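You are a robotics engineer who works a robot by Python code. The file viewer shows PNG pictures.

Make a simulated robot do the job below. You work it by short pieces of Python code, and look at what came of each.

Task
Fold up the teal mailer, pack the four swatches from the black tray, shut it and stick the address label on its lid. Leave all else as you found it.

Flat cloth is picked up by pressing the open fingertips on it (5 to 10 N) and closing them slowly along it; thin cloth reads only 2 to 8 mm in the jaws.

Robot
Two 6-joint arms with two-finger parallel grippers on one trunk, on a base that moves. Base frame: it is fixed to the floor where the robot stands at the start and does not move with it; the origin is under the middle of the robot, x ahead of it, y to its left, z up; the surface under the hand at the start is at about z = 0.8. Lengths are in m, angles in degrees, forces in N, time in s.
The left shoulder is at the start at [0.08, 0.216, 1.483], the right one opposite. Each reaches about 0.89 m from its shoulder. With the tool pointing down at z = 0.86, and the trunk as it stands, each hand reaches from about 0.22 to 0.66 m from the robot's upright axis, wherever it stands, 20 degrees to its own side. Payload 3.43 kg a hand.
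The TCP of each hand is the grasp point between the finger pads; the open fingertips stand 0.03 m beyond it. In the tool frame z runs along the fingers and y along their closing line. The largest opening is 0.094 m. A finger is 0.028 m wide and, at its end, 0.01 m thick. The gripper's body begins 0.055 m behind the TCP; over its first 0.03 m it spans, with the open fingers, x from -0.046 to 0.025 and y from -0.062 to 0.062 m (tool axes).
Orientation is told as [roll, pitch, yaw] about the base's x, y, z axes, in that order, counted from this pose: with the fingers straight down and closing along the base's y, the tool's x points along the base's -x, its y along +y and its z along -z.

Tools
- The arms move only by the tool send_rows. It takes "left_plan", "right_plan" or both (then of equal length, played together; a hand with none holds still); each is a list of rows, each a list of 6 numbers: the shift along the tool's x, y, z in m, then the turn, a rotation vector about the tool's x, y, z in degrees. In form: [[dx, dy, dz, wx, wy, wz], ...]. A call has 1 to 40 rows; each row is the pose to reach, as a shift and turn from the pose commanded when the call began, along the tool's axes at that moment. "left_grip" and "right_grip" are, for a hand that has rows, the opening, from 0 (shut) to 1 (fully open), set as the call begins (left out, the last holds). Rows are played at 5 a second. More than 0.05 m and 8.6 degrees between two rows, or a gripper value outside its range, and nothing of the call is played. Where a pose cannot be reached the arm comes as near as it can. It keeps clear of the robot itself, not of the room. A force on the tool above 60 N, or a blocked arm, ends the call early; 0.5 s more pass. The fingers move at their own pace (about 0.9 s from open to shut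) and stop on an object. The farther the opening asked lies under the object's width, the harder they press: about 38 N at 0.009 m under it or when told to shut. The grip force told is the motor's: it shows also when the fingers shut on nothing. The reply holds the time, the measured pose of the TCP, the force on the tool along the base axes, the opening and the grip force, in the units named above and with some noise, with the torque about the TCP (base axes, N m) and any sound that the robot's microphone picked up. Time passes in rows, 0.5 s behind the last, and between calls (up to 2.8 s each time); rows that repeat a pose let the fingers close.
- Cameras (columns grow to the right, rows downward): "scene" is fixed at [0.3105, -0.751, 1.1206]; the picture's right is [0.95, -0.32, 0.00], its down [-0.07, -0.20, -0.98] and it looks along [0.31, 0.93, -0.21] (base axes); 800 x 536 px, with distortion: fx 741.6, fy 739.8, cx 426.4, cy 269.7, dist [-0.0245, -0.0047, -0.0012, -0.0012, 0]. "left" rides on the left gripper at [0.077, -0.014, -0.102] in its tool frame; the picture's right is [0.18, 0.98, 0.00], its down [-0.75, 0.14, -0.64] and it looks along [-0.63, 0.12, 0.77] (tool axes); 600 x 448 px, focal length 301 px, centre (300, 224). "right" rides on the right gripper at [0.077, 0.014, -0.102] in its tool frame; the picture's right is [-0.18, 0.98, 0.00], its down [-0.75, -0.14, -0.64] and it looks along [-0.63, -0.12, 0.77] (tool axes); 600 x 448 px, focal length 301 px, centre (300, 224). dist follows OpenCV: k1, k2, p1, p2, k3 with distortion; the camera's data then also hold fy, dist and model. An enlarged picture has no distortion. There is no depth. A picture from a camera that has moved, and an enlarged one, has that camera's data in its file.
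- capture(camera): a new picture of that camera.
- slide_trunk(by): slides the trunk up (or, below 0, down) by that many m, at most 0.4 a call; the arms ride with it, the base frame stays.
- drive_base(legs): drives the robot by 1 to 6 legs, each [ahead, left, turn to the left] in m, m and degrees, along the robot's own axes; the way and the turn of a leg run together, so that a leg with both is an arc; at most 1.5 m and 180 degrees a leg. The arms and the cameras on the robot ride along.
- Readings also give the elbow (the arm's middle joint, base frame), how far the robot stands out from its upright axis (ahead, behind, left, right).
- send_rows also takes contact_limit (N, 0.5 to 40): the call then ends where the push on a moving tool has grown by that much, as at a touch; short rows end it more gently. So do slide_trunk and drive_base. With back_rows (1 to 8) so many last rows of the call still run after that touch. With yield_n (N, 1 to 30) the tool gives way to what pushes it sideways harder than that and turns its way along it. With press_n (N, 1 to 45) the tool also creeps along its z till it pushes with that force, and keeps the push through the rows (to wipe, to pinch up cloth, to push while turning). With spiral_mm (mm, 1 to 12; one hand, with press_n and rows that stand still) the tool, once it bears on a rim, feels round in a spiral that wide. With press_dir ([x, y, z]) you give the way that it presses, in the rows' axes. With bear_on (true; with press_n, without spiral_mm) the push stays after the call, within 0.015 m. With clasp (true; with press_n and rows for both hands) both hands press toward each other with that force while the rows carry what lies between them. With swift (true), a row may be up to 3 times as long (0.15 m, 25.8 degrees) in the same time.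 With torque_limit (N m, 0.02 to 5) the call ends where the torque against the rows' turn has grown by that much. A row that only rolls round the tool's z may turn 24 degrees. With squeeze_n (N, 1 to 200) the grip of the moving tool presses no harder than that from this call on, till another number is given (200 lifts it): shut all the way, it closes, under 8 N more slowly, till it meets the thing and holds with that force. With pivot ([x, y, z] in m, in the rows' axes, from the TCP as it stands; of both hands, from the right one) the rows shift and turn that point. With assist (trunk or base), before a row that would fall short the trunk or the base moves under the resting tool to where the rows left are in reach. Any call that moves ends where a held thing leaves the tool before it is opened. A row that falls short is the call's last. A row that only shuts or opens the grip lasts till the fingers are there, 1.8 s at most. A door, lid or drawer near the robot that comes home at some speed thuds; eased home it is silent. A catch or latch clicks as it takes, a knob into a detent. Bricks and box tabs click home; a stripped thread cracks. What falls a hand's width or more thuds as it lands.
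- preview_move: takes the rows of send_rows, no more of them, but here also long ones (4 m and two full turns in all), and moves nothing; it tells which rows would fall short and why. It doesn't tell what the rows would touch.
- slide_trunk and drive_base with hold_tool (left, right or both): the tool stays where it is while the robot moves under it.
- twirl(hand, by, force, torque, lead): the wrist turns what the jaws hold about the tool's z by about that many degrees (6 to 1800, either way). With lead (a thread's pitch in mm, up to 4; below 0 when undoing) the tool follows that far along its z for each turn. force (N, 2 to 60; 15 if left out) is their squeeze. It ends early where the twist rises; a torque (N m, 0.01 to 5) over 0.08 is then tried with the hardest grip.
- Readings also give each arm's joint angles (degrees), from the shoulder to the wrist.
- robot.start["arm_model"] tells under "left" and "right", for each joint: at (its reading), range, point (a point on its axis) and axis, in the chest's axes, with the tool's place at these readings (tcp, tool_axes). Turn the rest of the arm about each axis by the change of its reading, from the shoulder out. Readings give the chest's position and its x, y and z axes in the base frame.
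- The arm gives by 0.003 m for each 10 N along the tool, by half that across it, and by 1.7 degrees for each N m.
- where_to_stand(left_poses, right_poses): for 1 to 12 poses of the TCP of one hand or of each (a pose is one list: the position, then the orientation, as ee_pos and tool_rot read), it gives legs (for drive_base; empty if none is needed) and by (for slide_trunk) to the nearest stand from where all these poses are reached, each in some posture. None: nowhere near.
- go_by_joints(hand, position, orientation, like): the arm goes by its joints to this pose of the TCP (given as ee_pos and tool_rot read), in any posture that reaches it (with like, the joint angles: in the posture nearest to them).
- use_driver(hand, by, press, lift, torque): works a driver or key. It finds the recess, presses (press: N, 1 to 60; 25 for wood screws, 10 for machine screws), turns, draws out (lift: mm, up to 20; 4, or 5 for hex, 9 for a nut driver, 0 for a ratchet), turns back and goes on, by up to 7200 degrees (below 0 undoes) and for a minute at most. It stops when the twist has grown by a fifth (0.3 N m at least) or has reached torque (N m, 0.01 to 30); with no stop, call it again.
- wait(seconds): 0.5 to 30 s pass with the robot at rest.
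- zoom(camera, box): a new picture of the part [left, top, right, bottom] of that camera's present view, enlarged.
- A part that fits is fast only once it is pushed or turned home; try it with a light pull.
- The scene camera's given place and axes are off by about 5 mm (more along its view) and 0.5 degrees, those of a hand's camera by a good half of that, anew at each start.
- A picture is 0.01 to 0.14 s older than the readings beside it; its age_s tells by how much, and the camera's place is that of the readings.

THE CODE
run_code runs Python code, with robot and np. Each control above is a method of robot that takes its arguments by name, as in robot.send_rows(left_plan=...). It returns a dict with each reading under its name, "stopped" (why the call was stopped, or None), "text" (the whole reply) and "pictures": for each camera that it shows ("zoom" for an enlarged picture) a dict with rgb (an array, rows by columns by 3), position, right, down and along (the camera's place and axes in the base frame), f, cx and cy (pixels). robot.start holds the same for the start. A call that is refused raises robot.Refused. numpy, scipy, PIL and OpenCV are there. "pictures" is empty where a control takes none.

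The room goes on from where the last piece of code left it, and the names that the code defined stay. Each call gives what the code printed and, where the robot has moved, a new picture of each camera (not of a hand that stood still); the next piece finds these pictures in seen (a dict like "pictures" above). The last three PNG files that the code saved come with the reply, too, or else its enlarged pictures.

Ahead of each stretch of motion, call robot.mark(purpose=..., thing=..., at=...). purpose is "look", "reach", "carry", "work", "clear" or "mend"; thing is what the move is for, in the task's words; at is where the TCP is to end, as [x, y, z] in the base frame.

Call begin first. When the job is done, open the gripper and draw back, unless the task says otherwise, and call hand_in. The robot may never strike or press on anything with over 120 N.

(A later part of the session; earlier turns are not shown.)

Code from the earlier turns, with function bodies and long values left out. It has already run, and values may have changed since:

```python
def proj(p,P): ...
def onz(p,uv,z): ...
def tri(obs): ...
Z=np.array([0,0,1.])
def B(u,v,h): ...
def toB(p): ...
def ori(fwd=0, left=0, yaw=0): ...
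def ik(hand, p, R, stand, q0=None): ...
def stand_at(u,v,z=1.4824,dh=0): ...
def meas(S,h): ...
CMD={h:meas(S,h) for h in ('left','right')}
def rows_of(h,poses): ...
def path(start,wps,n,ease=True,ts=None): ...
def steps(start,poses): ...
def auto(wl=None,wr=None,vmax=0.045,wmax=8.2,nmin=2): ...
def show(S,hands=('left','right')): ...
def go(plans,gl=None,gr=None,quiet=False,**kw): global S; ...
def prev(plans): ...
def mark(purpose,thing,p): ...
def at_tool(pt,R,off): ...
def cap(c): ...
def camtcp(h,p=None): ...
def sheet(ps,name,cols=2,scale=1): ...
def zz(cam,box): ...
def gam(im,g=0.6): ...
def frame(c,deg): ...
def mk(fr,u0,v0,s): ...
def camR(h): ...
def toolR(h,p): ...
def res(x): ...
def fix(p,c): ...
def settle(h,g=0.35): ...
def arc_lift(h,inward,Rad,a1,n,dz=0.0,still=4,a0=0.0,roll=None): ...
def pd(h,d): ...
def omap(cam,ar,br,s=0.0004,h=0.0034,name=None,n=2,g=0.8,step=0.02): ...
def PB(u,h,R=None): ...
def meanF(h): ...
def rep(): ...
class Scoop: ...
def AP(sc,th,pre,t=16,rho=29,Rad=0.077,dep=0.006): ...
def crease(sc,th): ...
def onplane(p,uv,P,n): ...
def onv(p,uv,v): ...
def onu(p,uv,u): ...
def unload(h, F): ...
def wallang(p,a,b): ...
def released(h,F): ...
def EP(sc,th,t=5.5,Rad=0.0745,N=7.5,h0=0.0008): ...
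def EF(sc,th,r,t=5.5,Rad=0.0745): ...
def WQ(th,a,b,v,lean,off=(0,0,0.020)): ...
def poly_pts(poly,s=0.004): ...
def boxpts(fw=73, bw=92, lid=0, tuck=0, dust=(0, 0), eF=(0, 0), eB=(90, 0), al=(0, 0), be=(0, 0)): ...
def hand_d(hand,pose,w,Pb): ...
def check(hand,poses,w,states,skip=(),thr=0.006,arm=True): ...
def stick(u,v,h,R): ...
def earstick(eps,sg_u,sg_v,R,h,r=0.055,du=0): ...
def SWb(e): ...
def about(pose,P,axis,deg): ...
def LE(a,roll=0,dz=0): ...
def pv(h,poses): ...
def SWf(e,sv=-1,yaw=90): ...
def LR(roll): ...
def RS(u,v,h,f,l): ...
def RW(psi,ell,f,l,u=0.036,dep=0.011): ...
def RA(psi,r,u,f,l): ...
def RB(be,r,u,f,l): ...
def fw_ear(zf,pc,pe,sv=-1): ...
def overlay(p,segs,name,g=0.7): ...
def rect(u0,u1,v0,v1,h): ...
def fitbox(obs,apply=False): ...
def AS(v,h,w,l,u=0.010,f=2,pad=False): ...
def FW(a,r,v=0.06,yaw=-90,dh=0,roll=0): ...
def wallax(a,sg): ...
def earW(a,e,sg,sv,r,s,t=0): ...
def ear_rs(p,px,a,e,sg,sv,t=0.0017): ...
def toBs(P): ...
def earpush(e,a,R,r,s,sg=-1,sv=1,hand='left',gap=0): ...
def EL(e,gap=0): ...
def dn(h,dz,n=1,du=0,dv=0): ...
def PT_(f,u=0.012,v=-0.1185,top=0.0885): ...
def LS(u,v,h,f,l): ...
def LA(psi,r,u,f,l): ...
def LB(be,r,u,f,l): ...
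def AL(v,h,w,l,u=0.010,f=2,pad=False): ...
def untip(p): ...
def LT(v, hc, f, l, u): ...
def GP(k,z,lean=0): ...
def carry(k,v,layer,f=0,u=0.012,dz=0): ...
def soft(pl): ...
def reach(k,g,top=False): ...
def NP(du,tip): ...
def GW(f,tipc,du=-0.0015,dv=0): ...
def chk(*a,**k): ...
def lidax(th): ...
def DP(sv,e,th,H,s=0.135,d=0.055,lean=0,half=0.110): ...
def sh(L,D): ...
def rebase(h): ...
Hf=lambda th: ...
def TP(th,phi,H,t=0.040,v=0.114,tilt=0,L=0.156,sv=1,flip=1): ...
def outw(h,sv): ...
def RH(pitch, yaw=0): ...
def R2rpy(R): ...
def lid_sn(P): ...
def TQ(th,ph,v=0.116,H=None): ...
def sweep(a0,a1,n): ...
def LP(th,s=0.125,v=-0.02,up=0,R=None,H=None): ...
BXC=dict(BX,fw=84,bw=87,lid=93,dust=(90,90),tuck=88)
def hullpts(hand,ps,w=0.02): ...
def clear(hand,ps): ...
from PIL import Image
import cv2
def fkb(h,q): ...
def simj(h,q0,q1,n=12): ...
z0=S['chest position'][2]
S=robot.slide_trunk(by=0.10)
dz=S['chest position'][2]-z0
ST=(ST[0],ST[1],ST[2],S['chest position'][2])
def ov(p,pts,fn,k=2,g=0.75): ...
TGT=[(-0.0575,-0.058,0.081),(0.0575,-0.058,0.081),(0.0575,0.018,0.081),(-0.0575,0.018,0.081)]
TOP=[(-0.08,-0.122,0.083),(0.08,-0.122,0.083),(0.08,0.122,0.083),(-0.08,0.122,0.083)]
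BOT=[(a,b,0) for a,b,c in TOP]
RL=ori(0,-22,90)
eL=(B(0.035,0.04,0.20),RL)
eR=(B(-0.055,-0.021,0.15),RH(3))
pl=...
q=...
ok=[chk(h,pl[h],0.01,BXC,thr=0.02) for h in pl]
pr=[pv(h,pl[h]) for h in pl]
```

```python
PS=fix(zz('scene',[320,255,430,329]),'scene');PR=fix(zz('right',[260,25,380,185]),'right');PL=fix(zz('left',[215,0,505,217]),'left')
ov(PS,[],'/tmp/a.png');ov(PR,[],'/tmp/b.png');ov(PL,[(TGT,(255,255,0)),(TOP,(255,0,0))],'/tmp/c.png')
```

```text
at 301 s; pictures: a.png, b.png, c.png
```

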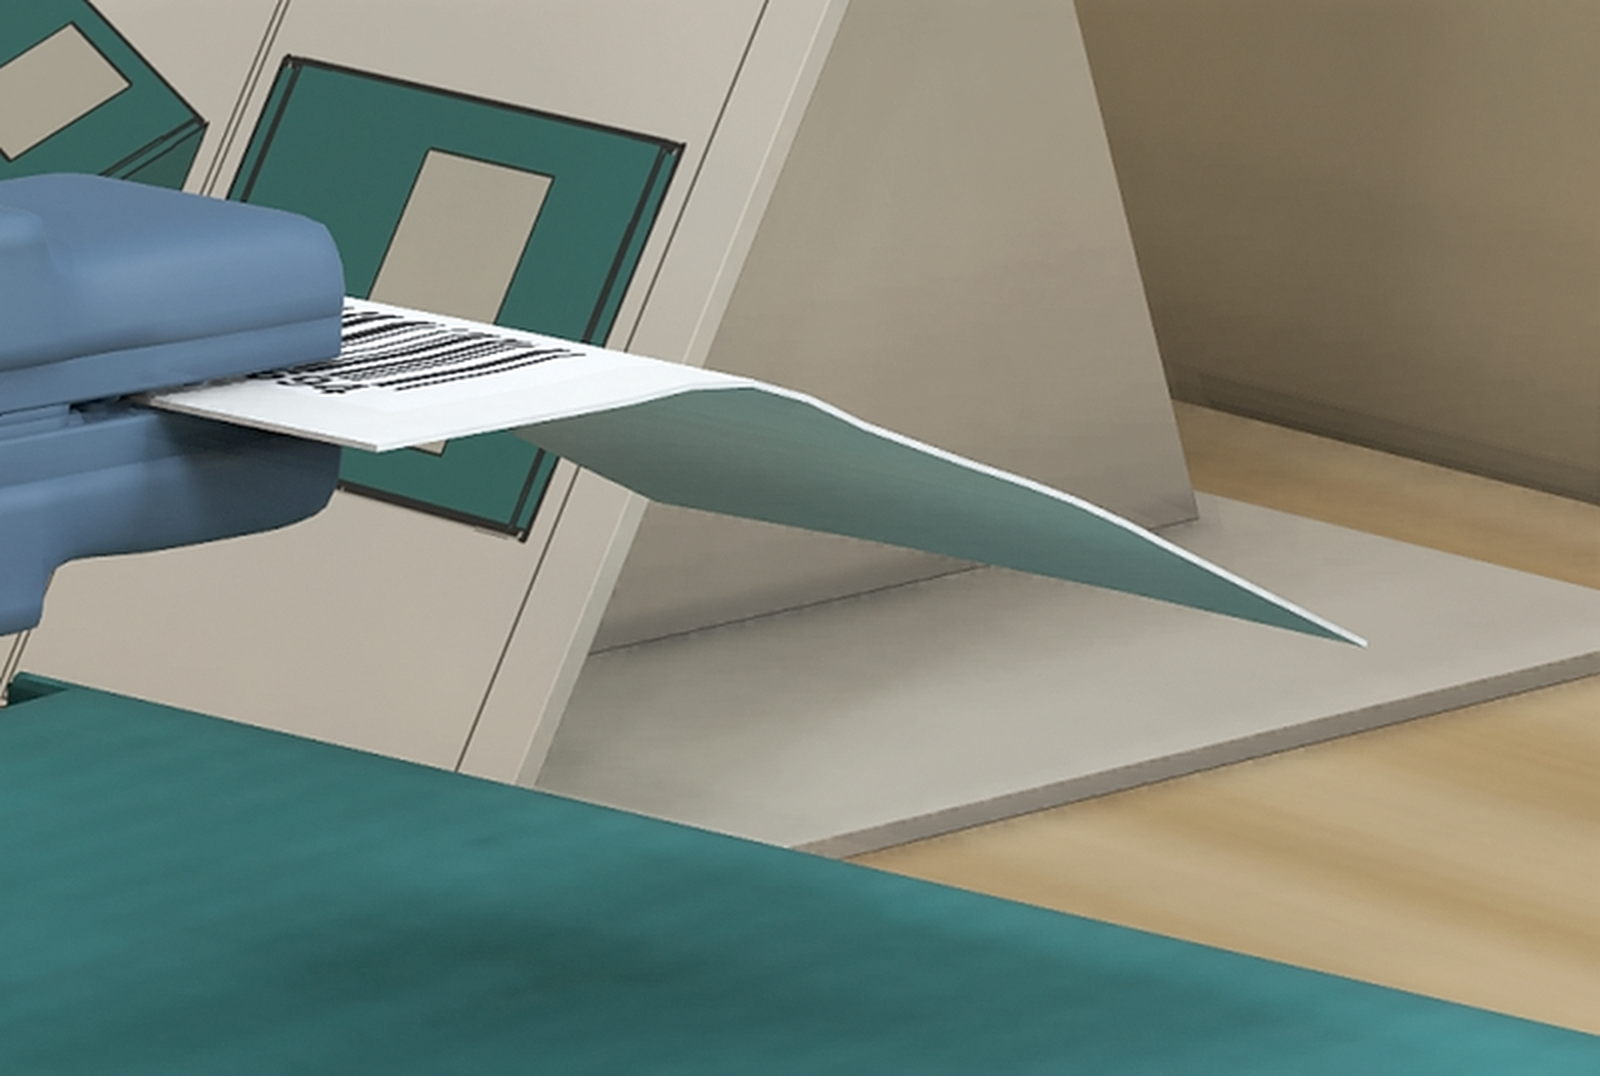

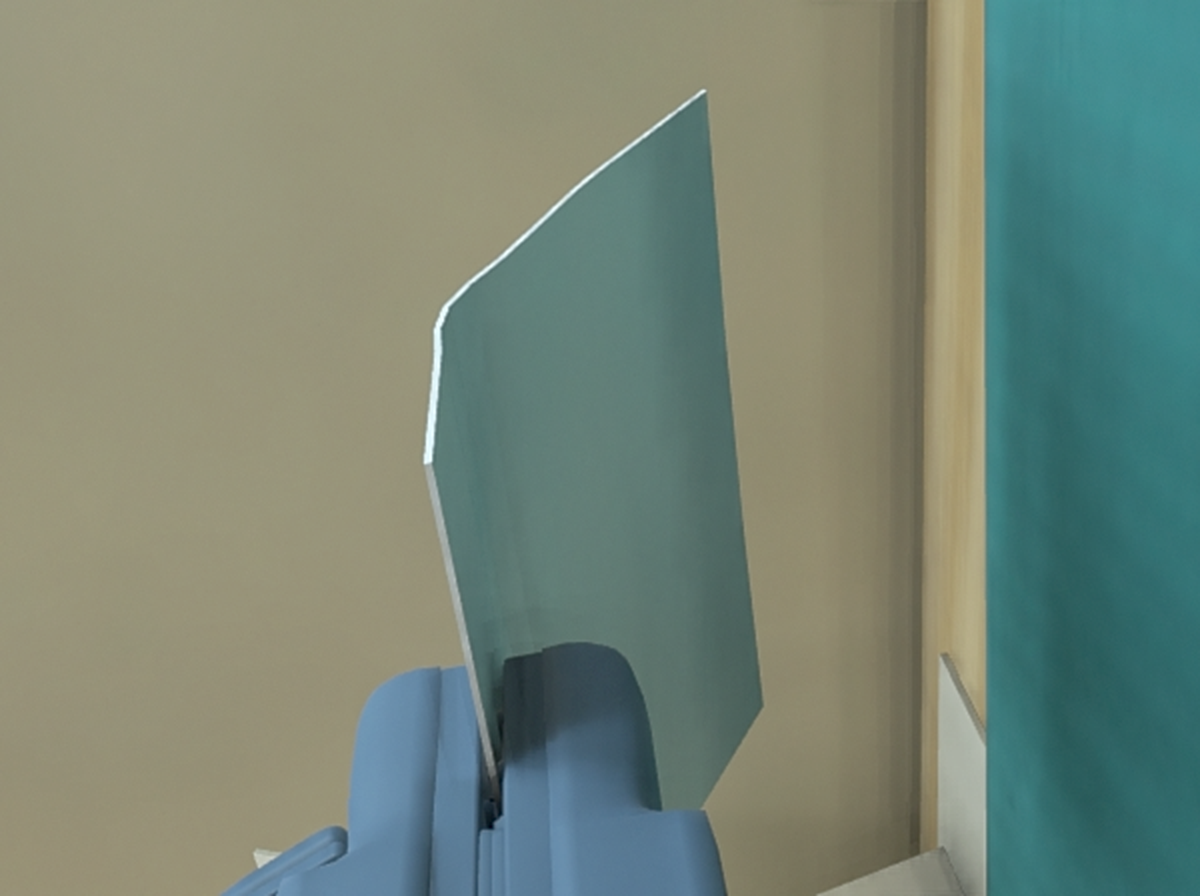

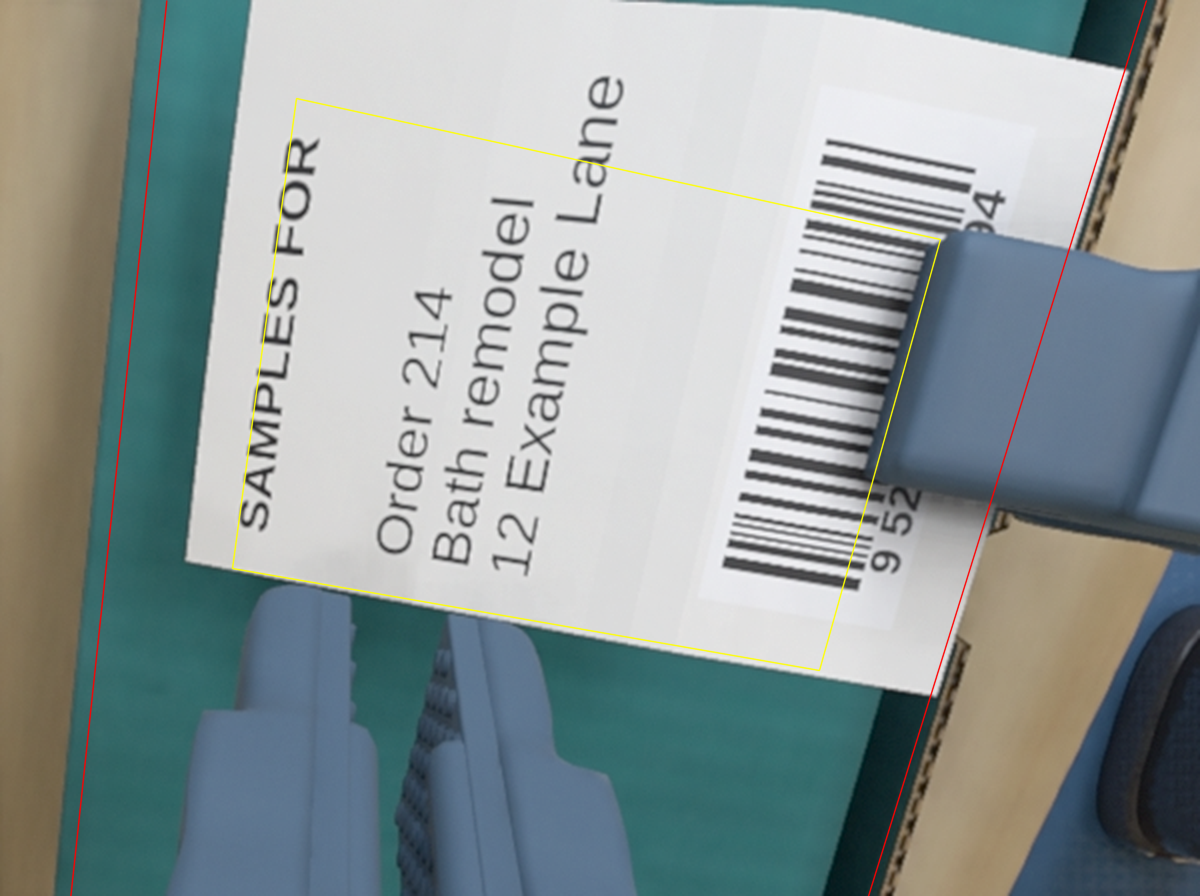

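```python
hf=lambda a:(a[0]/2,a[1]/2)
for nm,obs in dict(BR=[(PS,(1366,645)),(PR,(705,91))],BL=[(PS,(660,501)),(PR,(763,706)),(PL,(186,561))],BL2=[(PS,(660,501)),(PL,(186,561))],FR=[(PS,(380,447)),(PR,(428,463)),(PL,(1128,70))],FR2=[(PS,(380,447)),(PL,(1128,70))],K=[(PS,(748,385)),(PL,(830,11))]).items():
    X,e=tri([(p,hf(uv)) for p,uv in obs]);print(nm,toB(X),np.round(e,4))
print('FL',toB(onz(PL,hf((937,696)),0.949)))
for uv in [(141,0),(55,890),(1087,0),(822,890)]: print(uv,toB(onz(PL,hf(uv),0.881)))
print(toB(camtcp('left')),toB(camtcp('right')))
```

```text
BR [ 0.0616 -0.0585  0.1164] [0.0007 0.0007]
BL [0.0633 0.0174 0.116 ] [0.0012 0.0009 0.0012]
BL2 [0.0635 0.0174 0.1151] [0.001 0.001]
FR [-0.0431 -0.0596  0.1503] [0.0005 0.001  0.0013]
FR2 [-0.0432 -0.0602  0.1506] [0.0008 0.0008]
K [-0.0058 -0.0597  0.1484] [0.001 0.001]
FL [-0.0439  0.0157  0.149 ]
(141, 0) [ 0.0843 -0.0669  0.081 ]
(55, 890) [0.0835 0.0845 0.081 ]
(1087, 0) [-0.071 -0.097  0.081]
(822, 890) [-0.0709  0.0611  0.081 ]
[0.0365 0.0387 0.1994] [-0.054 -0.022  0.15 ]
at 301 s; pictures: none, as the robot has not moved
```

```python
settle('left');settle('right')
t1=(B(-0.0565,-0.0208,0.117),RH(4,-0.5));t2=(B(-0.0625,-0.0205,0.103),RH(10,-0.5))
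l1=(B(0.039,0.0,0.16),RL);l2=(B(0.041,-0.02,0.122),RL)
n=10
pl={'right':path(CMD['right'],[t1,t2],n,ts=[0,1,2]),'left':path(CMD['left'],[l1,l2],n,ts=[0,1.2,2])}
for h in pl: chk(h,pl[h],0.0 if h=='right' else 0.01,BXC,thr=0.003);print(pv(h,pl[h]),steps(CMD[h],pl[h]))
mark('carry','address label',t2[0])
go(pl)
PS=fix(zz('scene',[300,280,460,387]),'scene');PL=fix(zz('left',[150,0,600,336]),'left')
ov(PS,[(TGT,(255,255,0))],'/tmp/a.png');ov(PL,[(TGT,(255,255,0)),(TOP,(255,0,0))],'/tmp/c.png')
```

```text
ok (np.float64(0.007639725923287327), np.float64(1.5270509831248582))
ok (np.float64(0.012365218395860291), np.float64(7.900913926709567e-15))
right tcp [-0.0623 -0.0206  0.1024] cmd [-0.0625 -0.0205  0.103 ] dR 0.3 F [ 1.1  1.  -0.8] T [-0.03 -0.01  0.03] w 0.0002 g 38.2
left tcp [ 0.041  -0.0186  0.1214] cmd [ 0.041 -0.02   0.122] dR 0.4 F [ 0.  -1.1 -0.1] T [ 0.01 -0.01  0.01] w 0.0097 g 0.1
t 303.7 stopped: None ["left joints allow a turn about the tool's z of: [100.0, -240.0]", "right joints allow a turn about the tool's z of: [320.0, -20.0]", 'stops so far: 3, the hardest at 87 N']
at 304 s; pictures: scene, right, left, a.png, c.png
```

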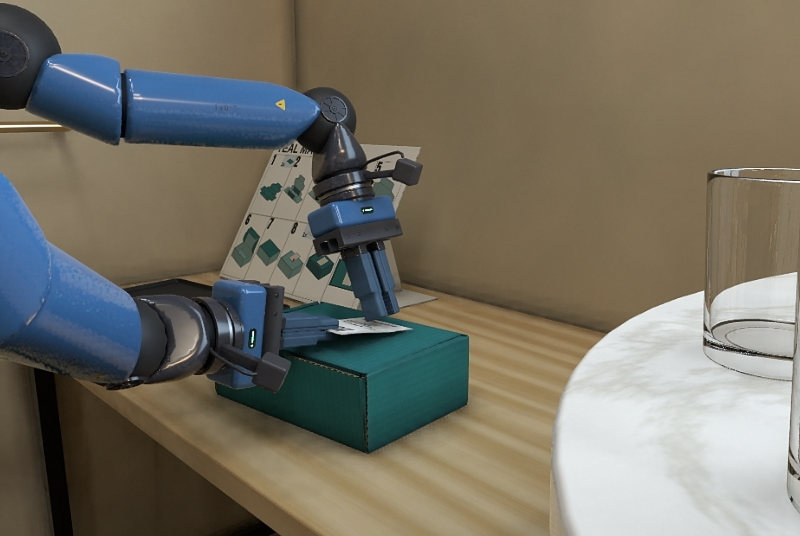

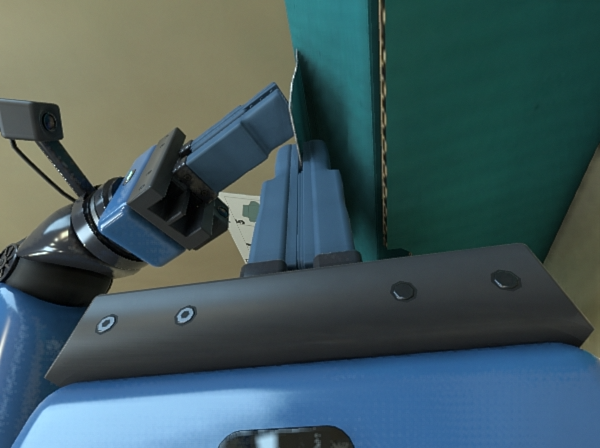

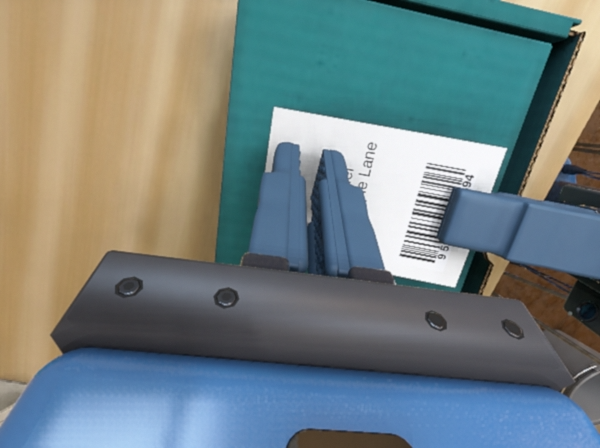

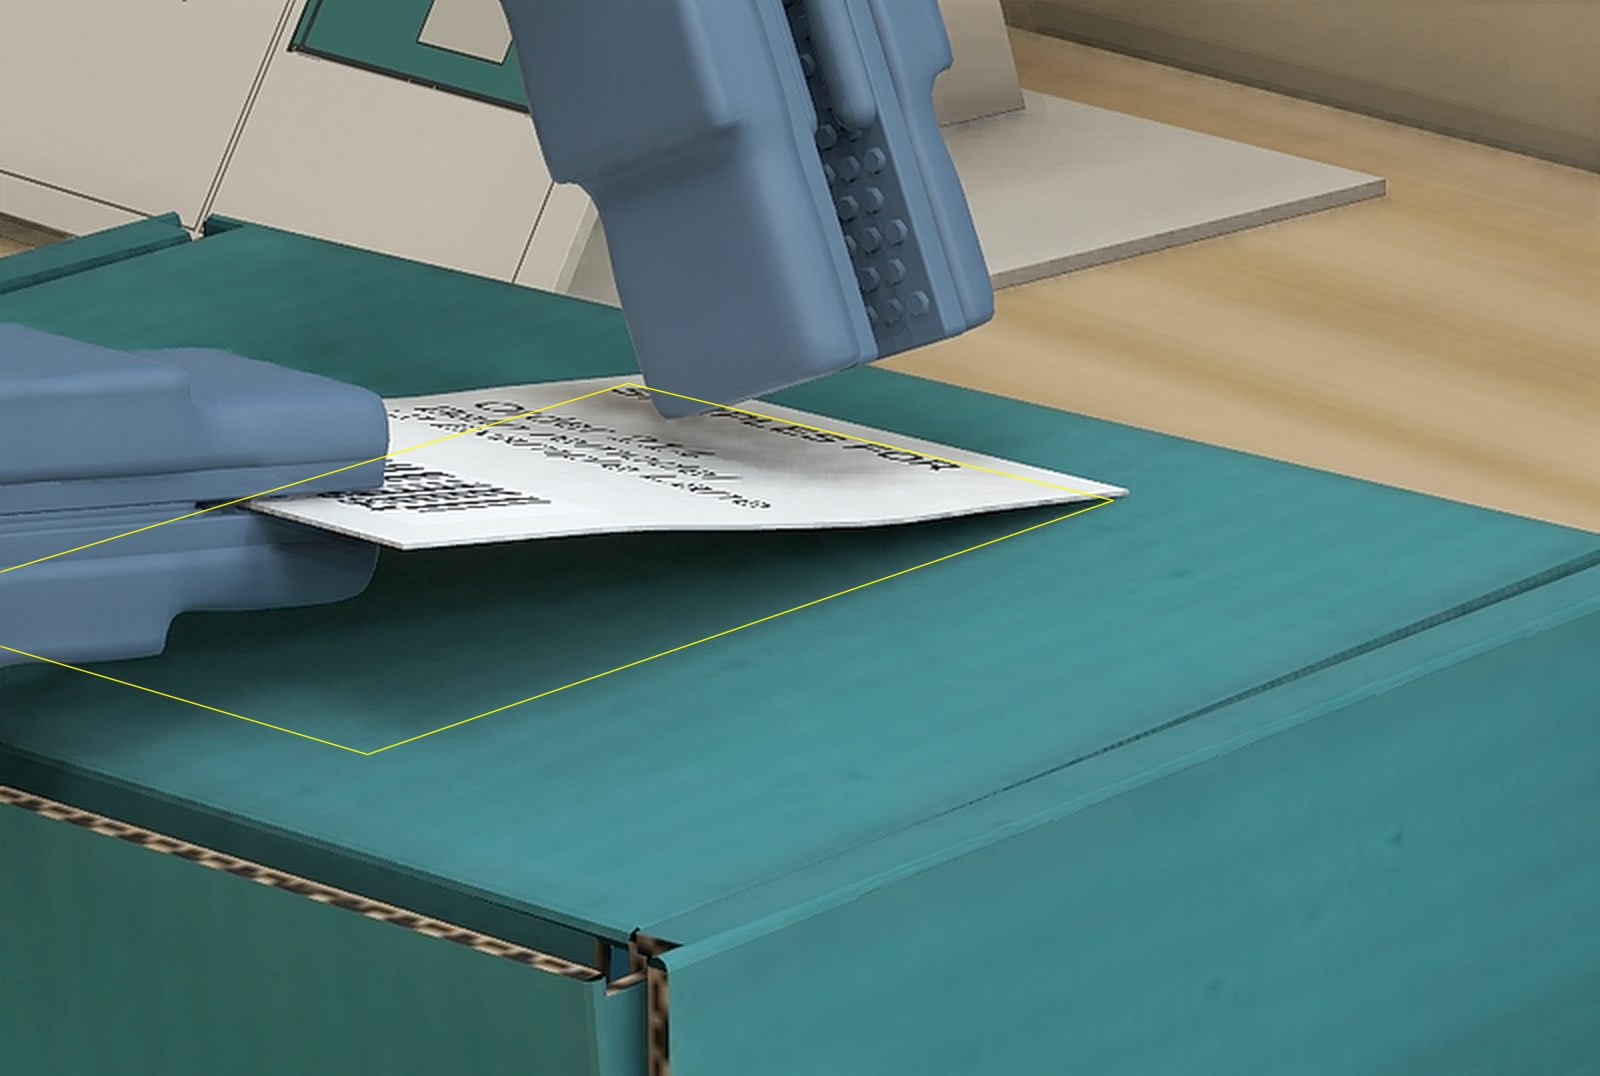

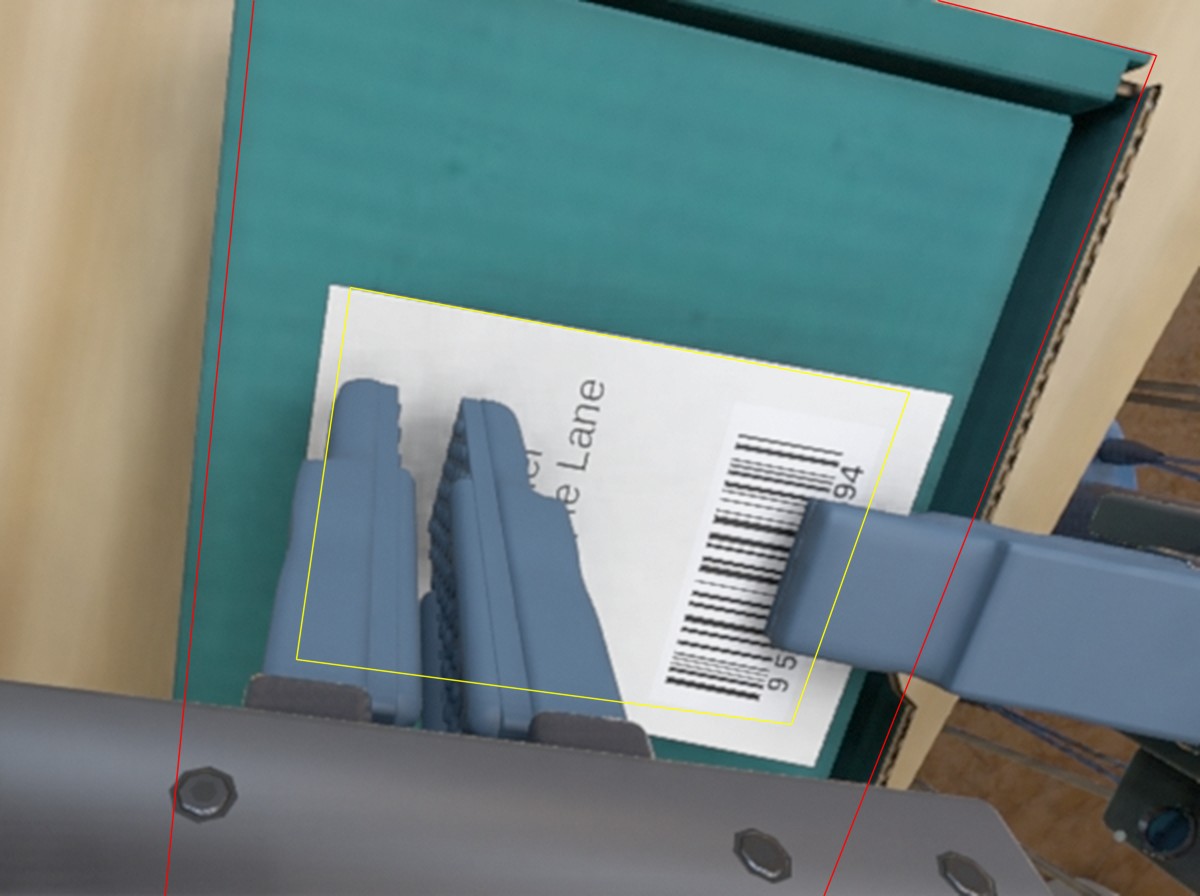

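```python
e=(B(0.041,-0.02,0.106),RL)
pl=path(CMD['left'],[e],10,ease=False)
mark('work','address label',e[0])
go({'left':pl},contact_limit=4)
PS=fix(zz('scene',[300,280,460,387]),'scene')
ov(PS,[(TGT,(255,255,0))],'/tmp/a.png')
```

```text
left tcp [ 0.04   -0.0195  0.1132] cmd [ 0.04   -0.0195  0.1132] dR 0.0 F [-0.3  1.   0.6] T [-0.01 -0.02  0.  ] w 0.0097 g 0.1
t 305.7 stopped: stopped in row 7 (left hand): the force on the tool changed by as much as was asked; the commanded pose now lies on the row's line, as far along as the tool got ["left joints allow a turn about the tool's z of: [100.0, -240.0]", 'stops so far: 3, the hardest at 87 N', "stopped in row 7 (left hand): the force on the tool changed by as much as was asked; the commanded pose now lies on the row's line, as far along as the tool got"]
at 306 s; pictures: scene, left, a.png
```

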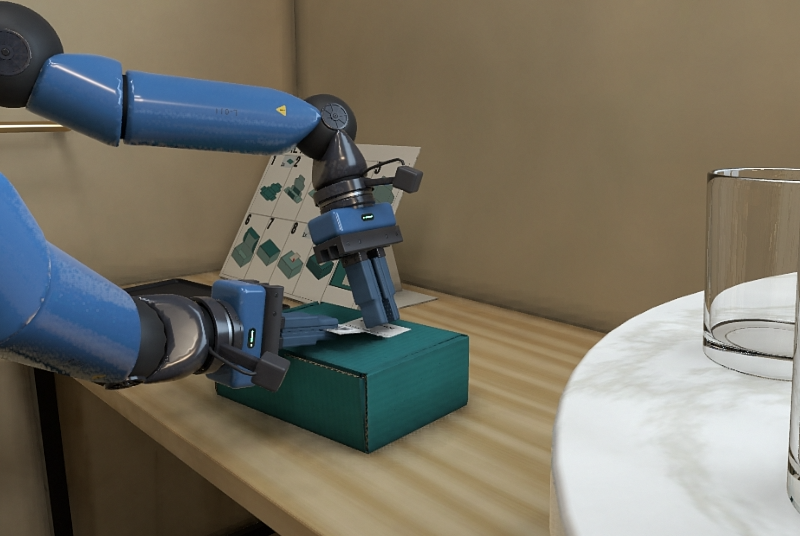

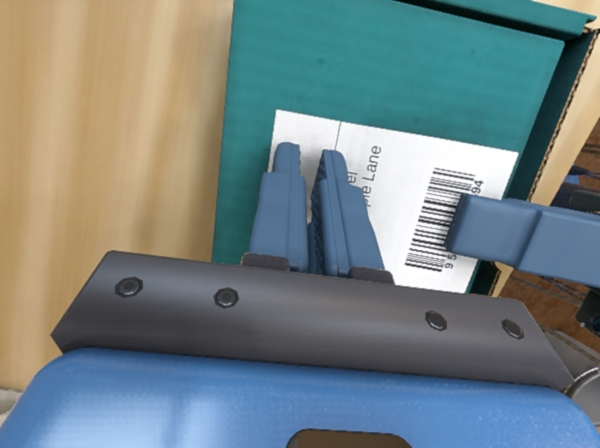

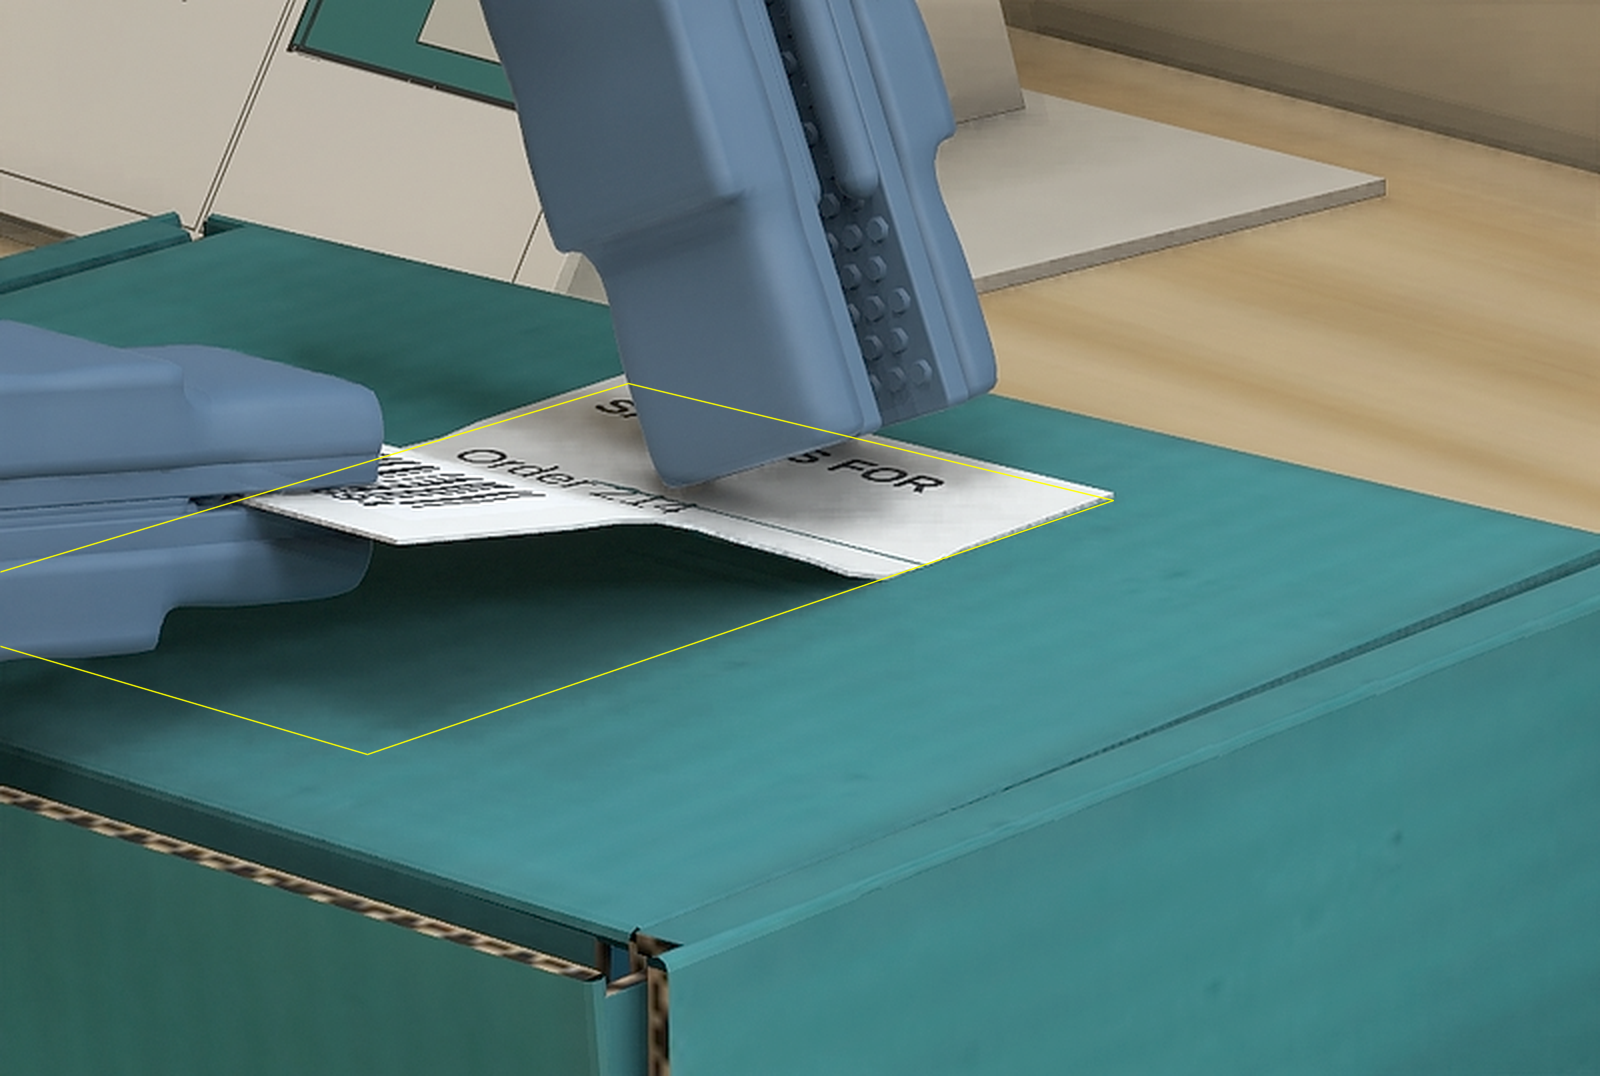

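```python
dnT=[float(x) for x in CMD['left'][1].T@(-Z)]
mark('work','address label',CMD['left'][0]-0.002*Z)
go({'left':[CMD['left']]*5},press_n=5,press_dir=dnT,bear_on=True)
p0,Rr=CMD['right'];zt=Rr[:,2]
pl=[(p0+0.0005*Z,Rr),(p0+0.0015*Z,Rr),(p0+0.003*Z,Rr)]
pl+=path(pl[-1],[(p0+0.003*Z-0.05*zt,Rr)],7)
print(pv('right',pl));chk('right',pl,0.008,BXC,thr=0.001)
mark('clear','address label',pl[-1][0])
go({'right':pl},gr=0.008,contact_limit=5);show(S,['left'])
PS=fix(zz('scene',[300,280,460,387]),'scene')
ov(PS,[(TGT,(255,255,0))],'/tmp/a.png')
```

```text
left tcp [ 0.0399 -0.0197  0.1131] cmd [ 0.0399 -0.0197  0.1131] dR 0.0 F [-1.1  1.4  4.8] T [ 0.02 -0.04 -0.01] w 0.0097 g 0.0
t 306.8 stopped: None ['left_mean force: [-0.69, 1.37, 4.05]', 'right_mean force: [0.37, 0.01, -0.17]', "left joints allow a turn about the tool's z of: [100.0, -240.0]", 'stops so far: 3, the hardest at 87 N']
ok
right tcp [-0.1127 -0.0187  0.1166] cmd [-0.1117 -0.0201  0.1147] dR 0.3 F [-0.8  0.1  0.7] T [-0.02  0.01  0.01] w 0.0084 g 0.1
t 310.8 stopped: None ["right joints allow a turn about the tool's z of: [320.0, -10.0]", 'stops so far: 3, the hardest at 87 N']
left tcp [ 0.04   -0.0198  0.1131] cmd [ 0.0399 -0.0197  0.1131] dR 0.1 F [0.2 1.4 4. ] T [ 0.03 -0.04  0.04] w 0.0097 g 0.0
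t 310.8 stopped: None ["right joints allow a turn about the tool's z of: [320.0, -10.0]", 'stops so far: 3, the hardest at 87 N']
at 311 s; pictures: scene, right, a.png
```

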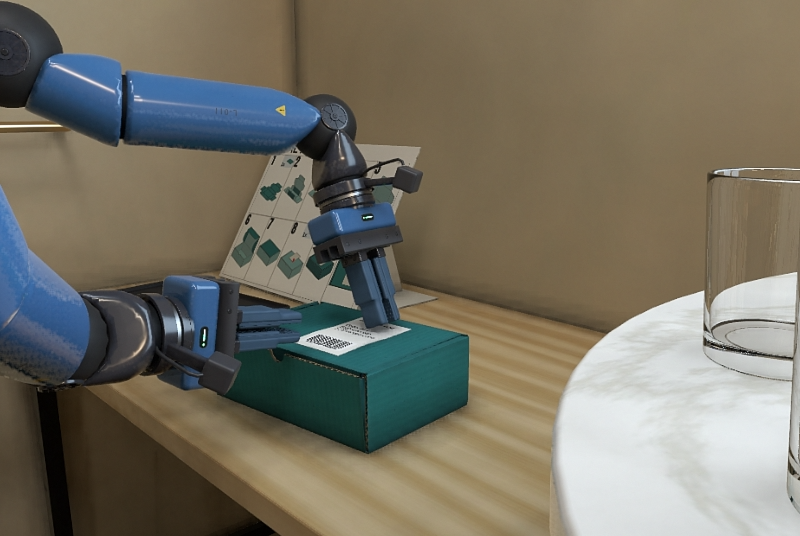

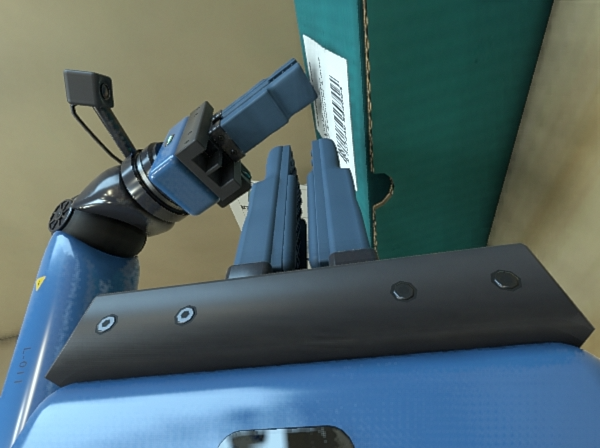

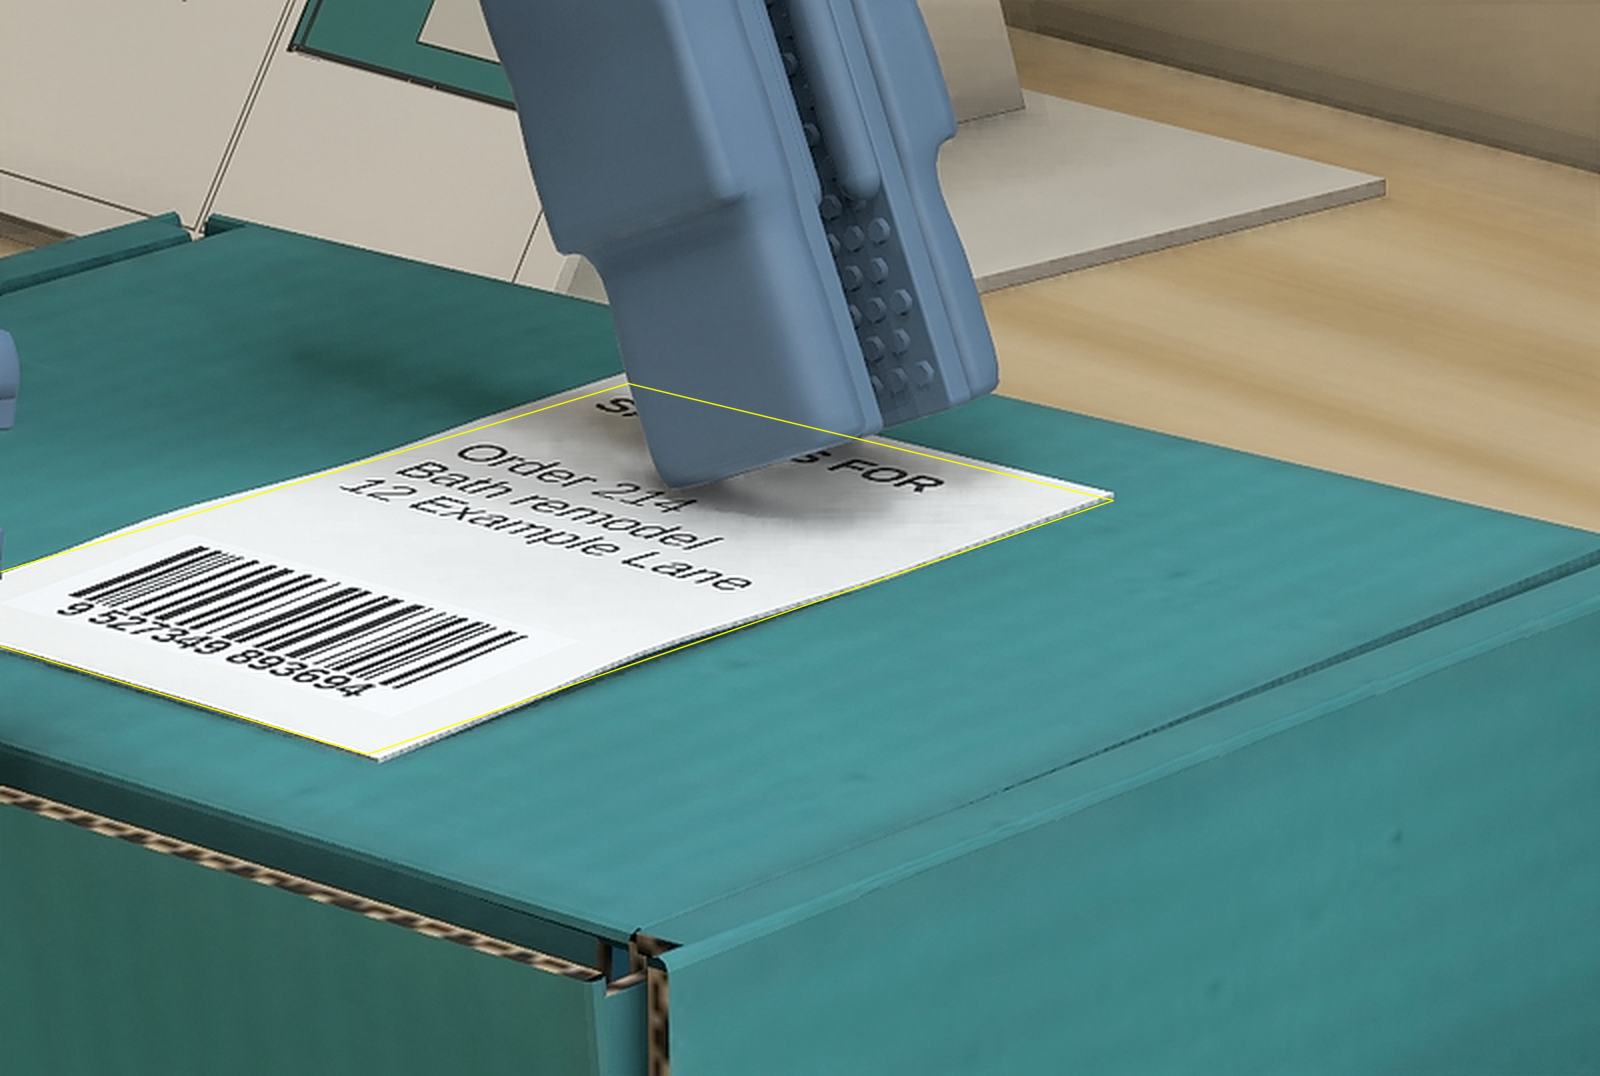

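```python
def hop(u,v,h_end=0.1165,lift=0.122,n=6):
    a=toB(CMD['left'][0])
    return path(CMD['left'],[(B(a[0]+0.15*(u-a[0]),a[1]+0.15*(v-a[1]),lift-0.002),RL),(B((a[0]+u)/2,(a[1]+v)/2,lift+0.002),RL),(B(u+0.1*(a[0]-u),v+0.1*(a[1]-v),lift-0.001),RL),(B(u,v,h_end),RL)],n,ease=False,ts=[0,1,2,3,4])
def prs(n=6,f=6):
    go({'left':[CMD['left']]*n},press_n=f,press_dir=[float(x) for x in CMD['left'][1].T@(-Z)])
eR=(B(-0.15,-0.03,0.20),RH(0))
pl={'left':hop(0.002,-0.02,n=8),'right':path(CMD['right'],[(B(-0.135,-0.022,0.14),RH(7)),eR],8)}
q=np.array(S['right_joint angles'])
for ps in pl['right']:
    q,e,el=ik('right',*ps,ST,q);print(toB(ps[0]).round(3),q[[0,1,3,4,5,6]].round().astype(int),round(e))
print([toB(p[0]).round(4) for p in pl['left']]);pr=[pv(h,pl[h]) for h in pl];print(pr)
if pr==['ok','ok']:
    mark('work','address label',B(0.002,-0.02,0.112))
    go(pl,gr=0.035)
    prs()
PS=fix(zz('scene',[280,285,440,392]),'scene')
ov(PS,[],'/tmp/a.png')
```

```text
[-0.118 -0.02   0.12 ] [ -52  -21   86   83   54 -156] 0
[-0.127 -0.021  0.128] [ -55  -22   88   84   57 -156] 0
[-0.134 -0.022  0.139] [ -57  -24   90   84   59 -156] 0
[-0.14  -0.024  0.152] [ -58  -25   92   83   61 -157] 0
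[-0.144 -0.026  0.166] [ -60  -26   95   83   62 -157] 0
[-0.147 -0.028  0.18 ] [ -60  -27   97   82   64 -158] 0
[-0.149 -0.029  0.191] [ -61  -28   99   81   64 -159] 0
[-0.15 -0.03  0.2 ] [ -61  -29  100   81   65 -159] 0
[array([ 0.0378, -0.0197,  0.117 ]), array([ 0.0342, -0.0197,  0.12  ]), array([ 0.0284, -0.0198,  0.1226]), array([ 0.021 , -0.0199,  0.124 ]), array([ 0.0124, -0.0199,  0.123 ]), array([ 0.0058, -0.02  ,  0.121 ]), array([ 0.0031, -0.02  ,  0.119 ]), array([ 0.002 , -0.02  ,  0.1165])]
['ok', 'ok']
left tcp [ 0.0032 -0.021   0.1142] cmd [ 0.002  -0.02    0.1165] dR 0.5 F [-0.2  0.2 -0.6] T [ 0.   -0.01  0.  ] w 0.0097 g 0.0
right tcp [-0.1497 -0.0286  0.2005] cmd [-0.15 -0.03  0.2 ] dR 0.4 F [0.3 0.4 0.7] T [ 0.   -0.04 -0.03] w 0.0352 g 0.1
t 312.8 stopped: None ["left joints allow a turn about the tool's z of: [100.0, -230.0]", "right joints allow a turn about the tool's z of: [330.0, -10.0]", 'stops so far: 3, the hardest at 87 N']
left tcp [ 0.0026 -0.0205  0.1131] cmd [ 0.0026 -0.0205  0.1131] dR 0.0 F [-1.7  2.1  4.9] T [ 0.03 -0.05  0.01] w 0.0096 g 0.1
t 314.3 stopped: None ['left_mean force: [-0.77, 0.01, 4.1]', 'right_mean force: [0.01, 0.01, -0.19]', "left joints allow a turn about the tool's z of: [100.0, -230.0]", 'stops so far: 3, the hardest at 87 N']
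at 314 s; pictures: scene, right, left, a.png
```

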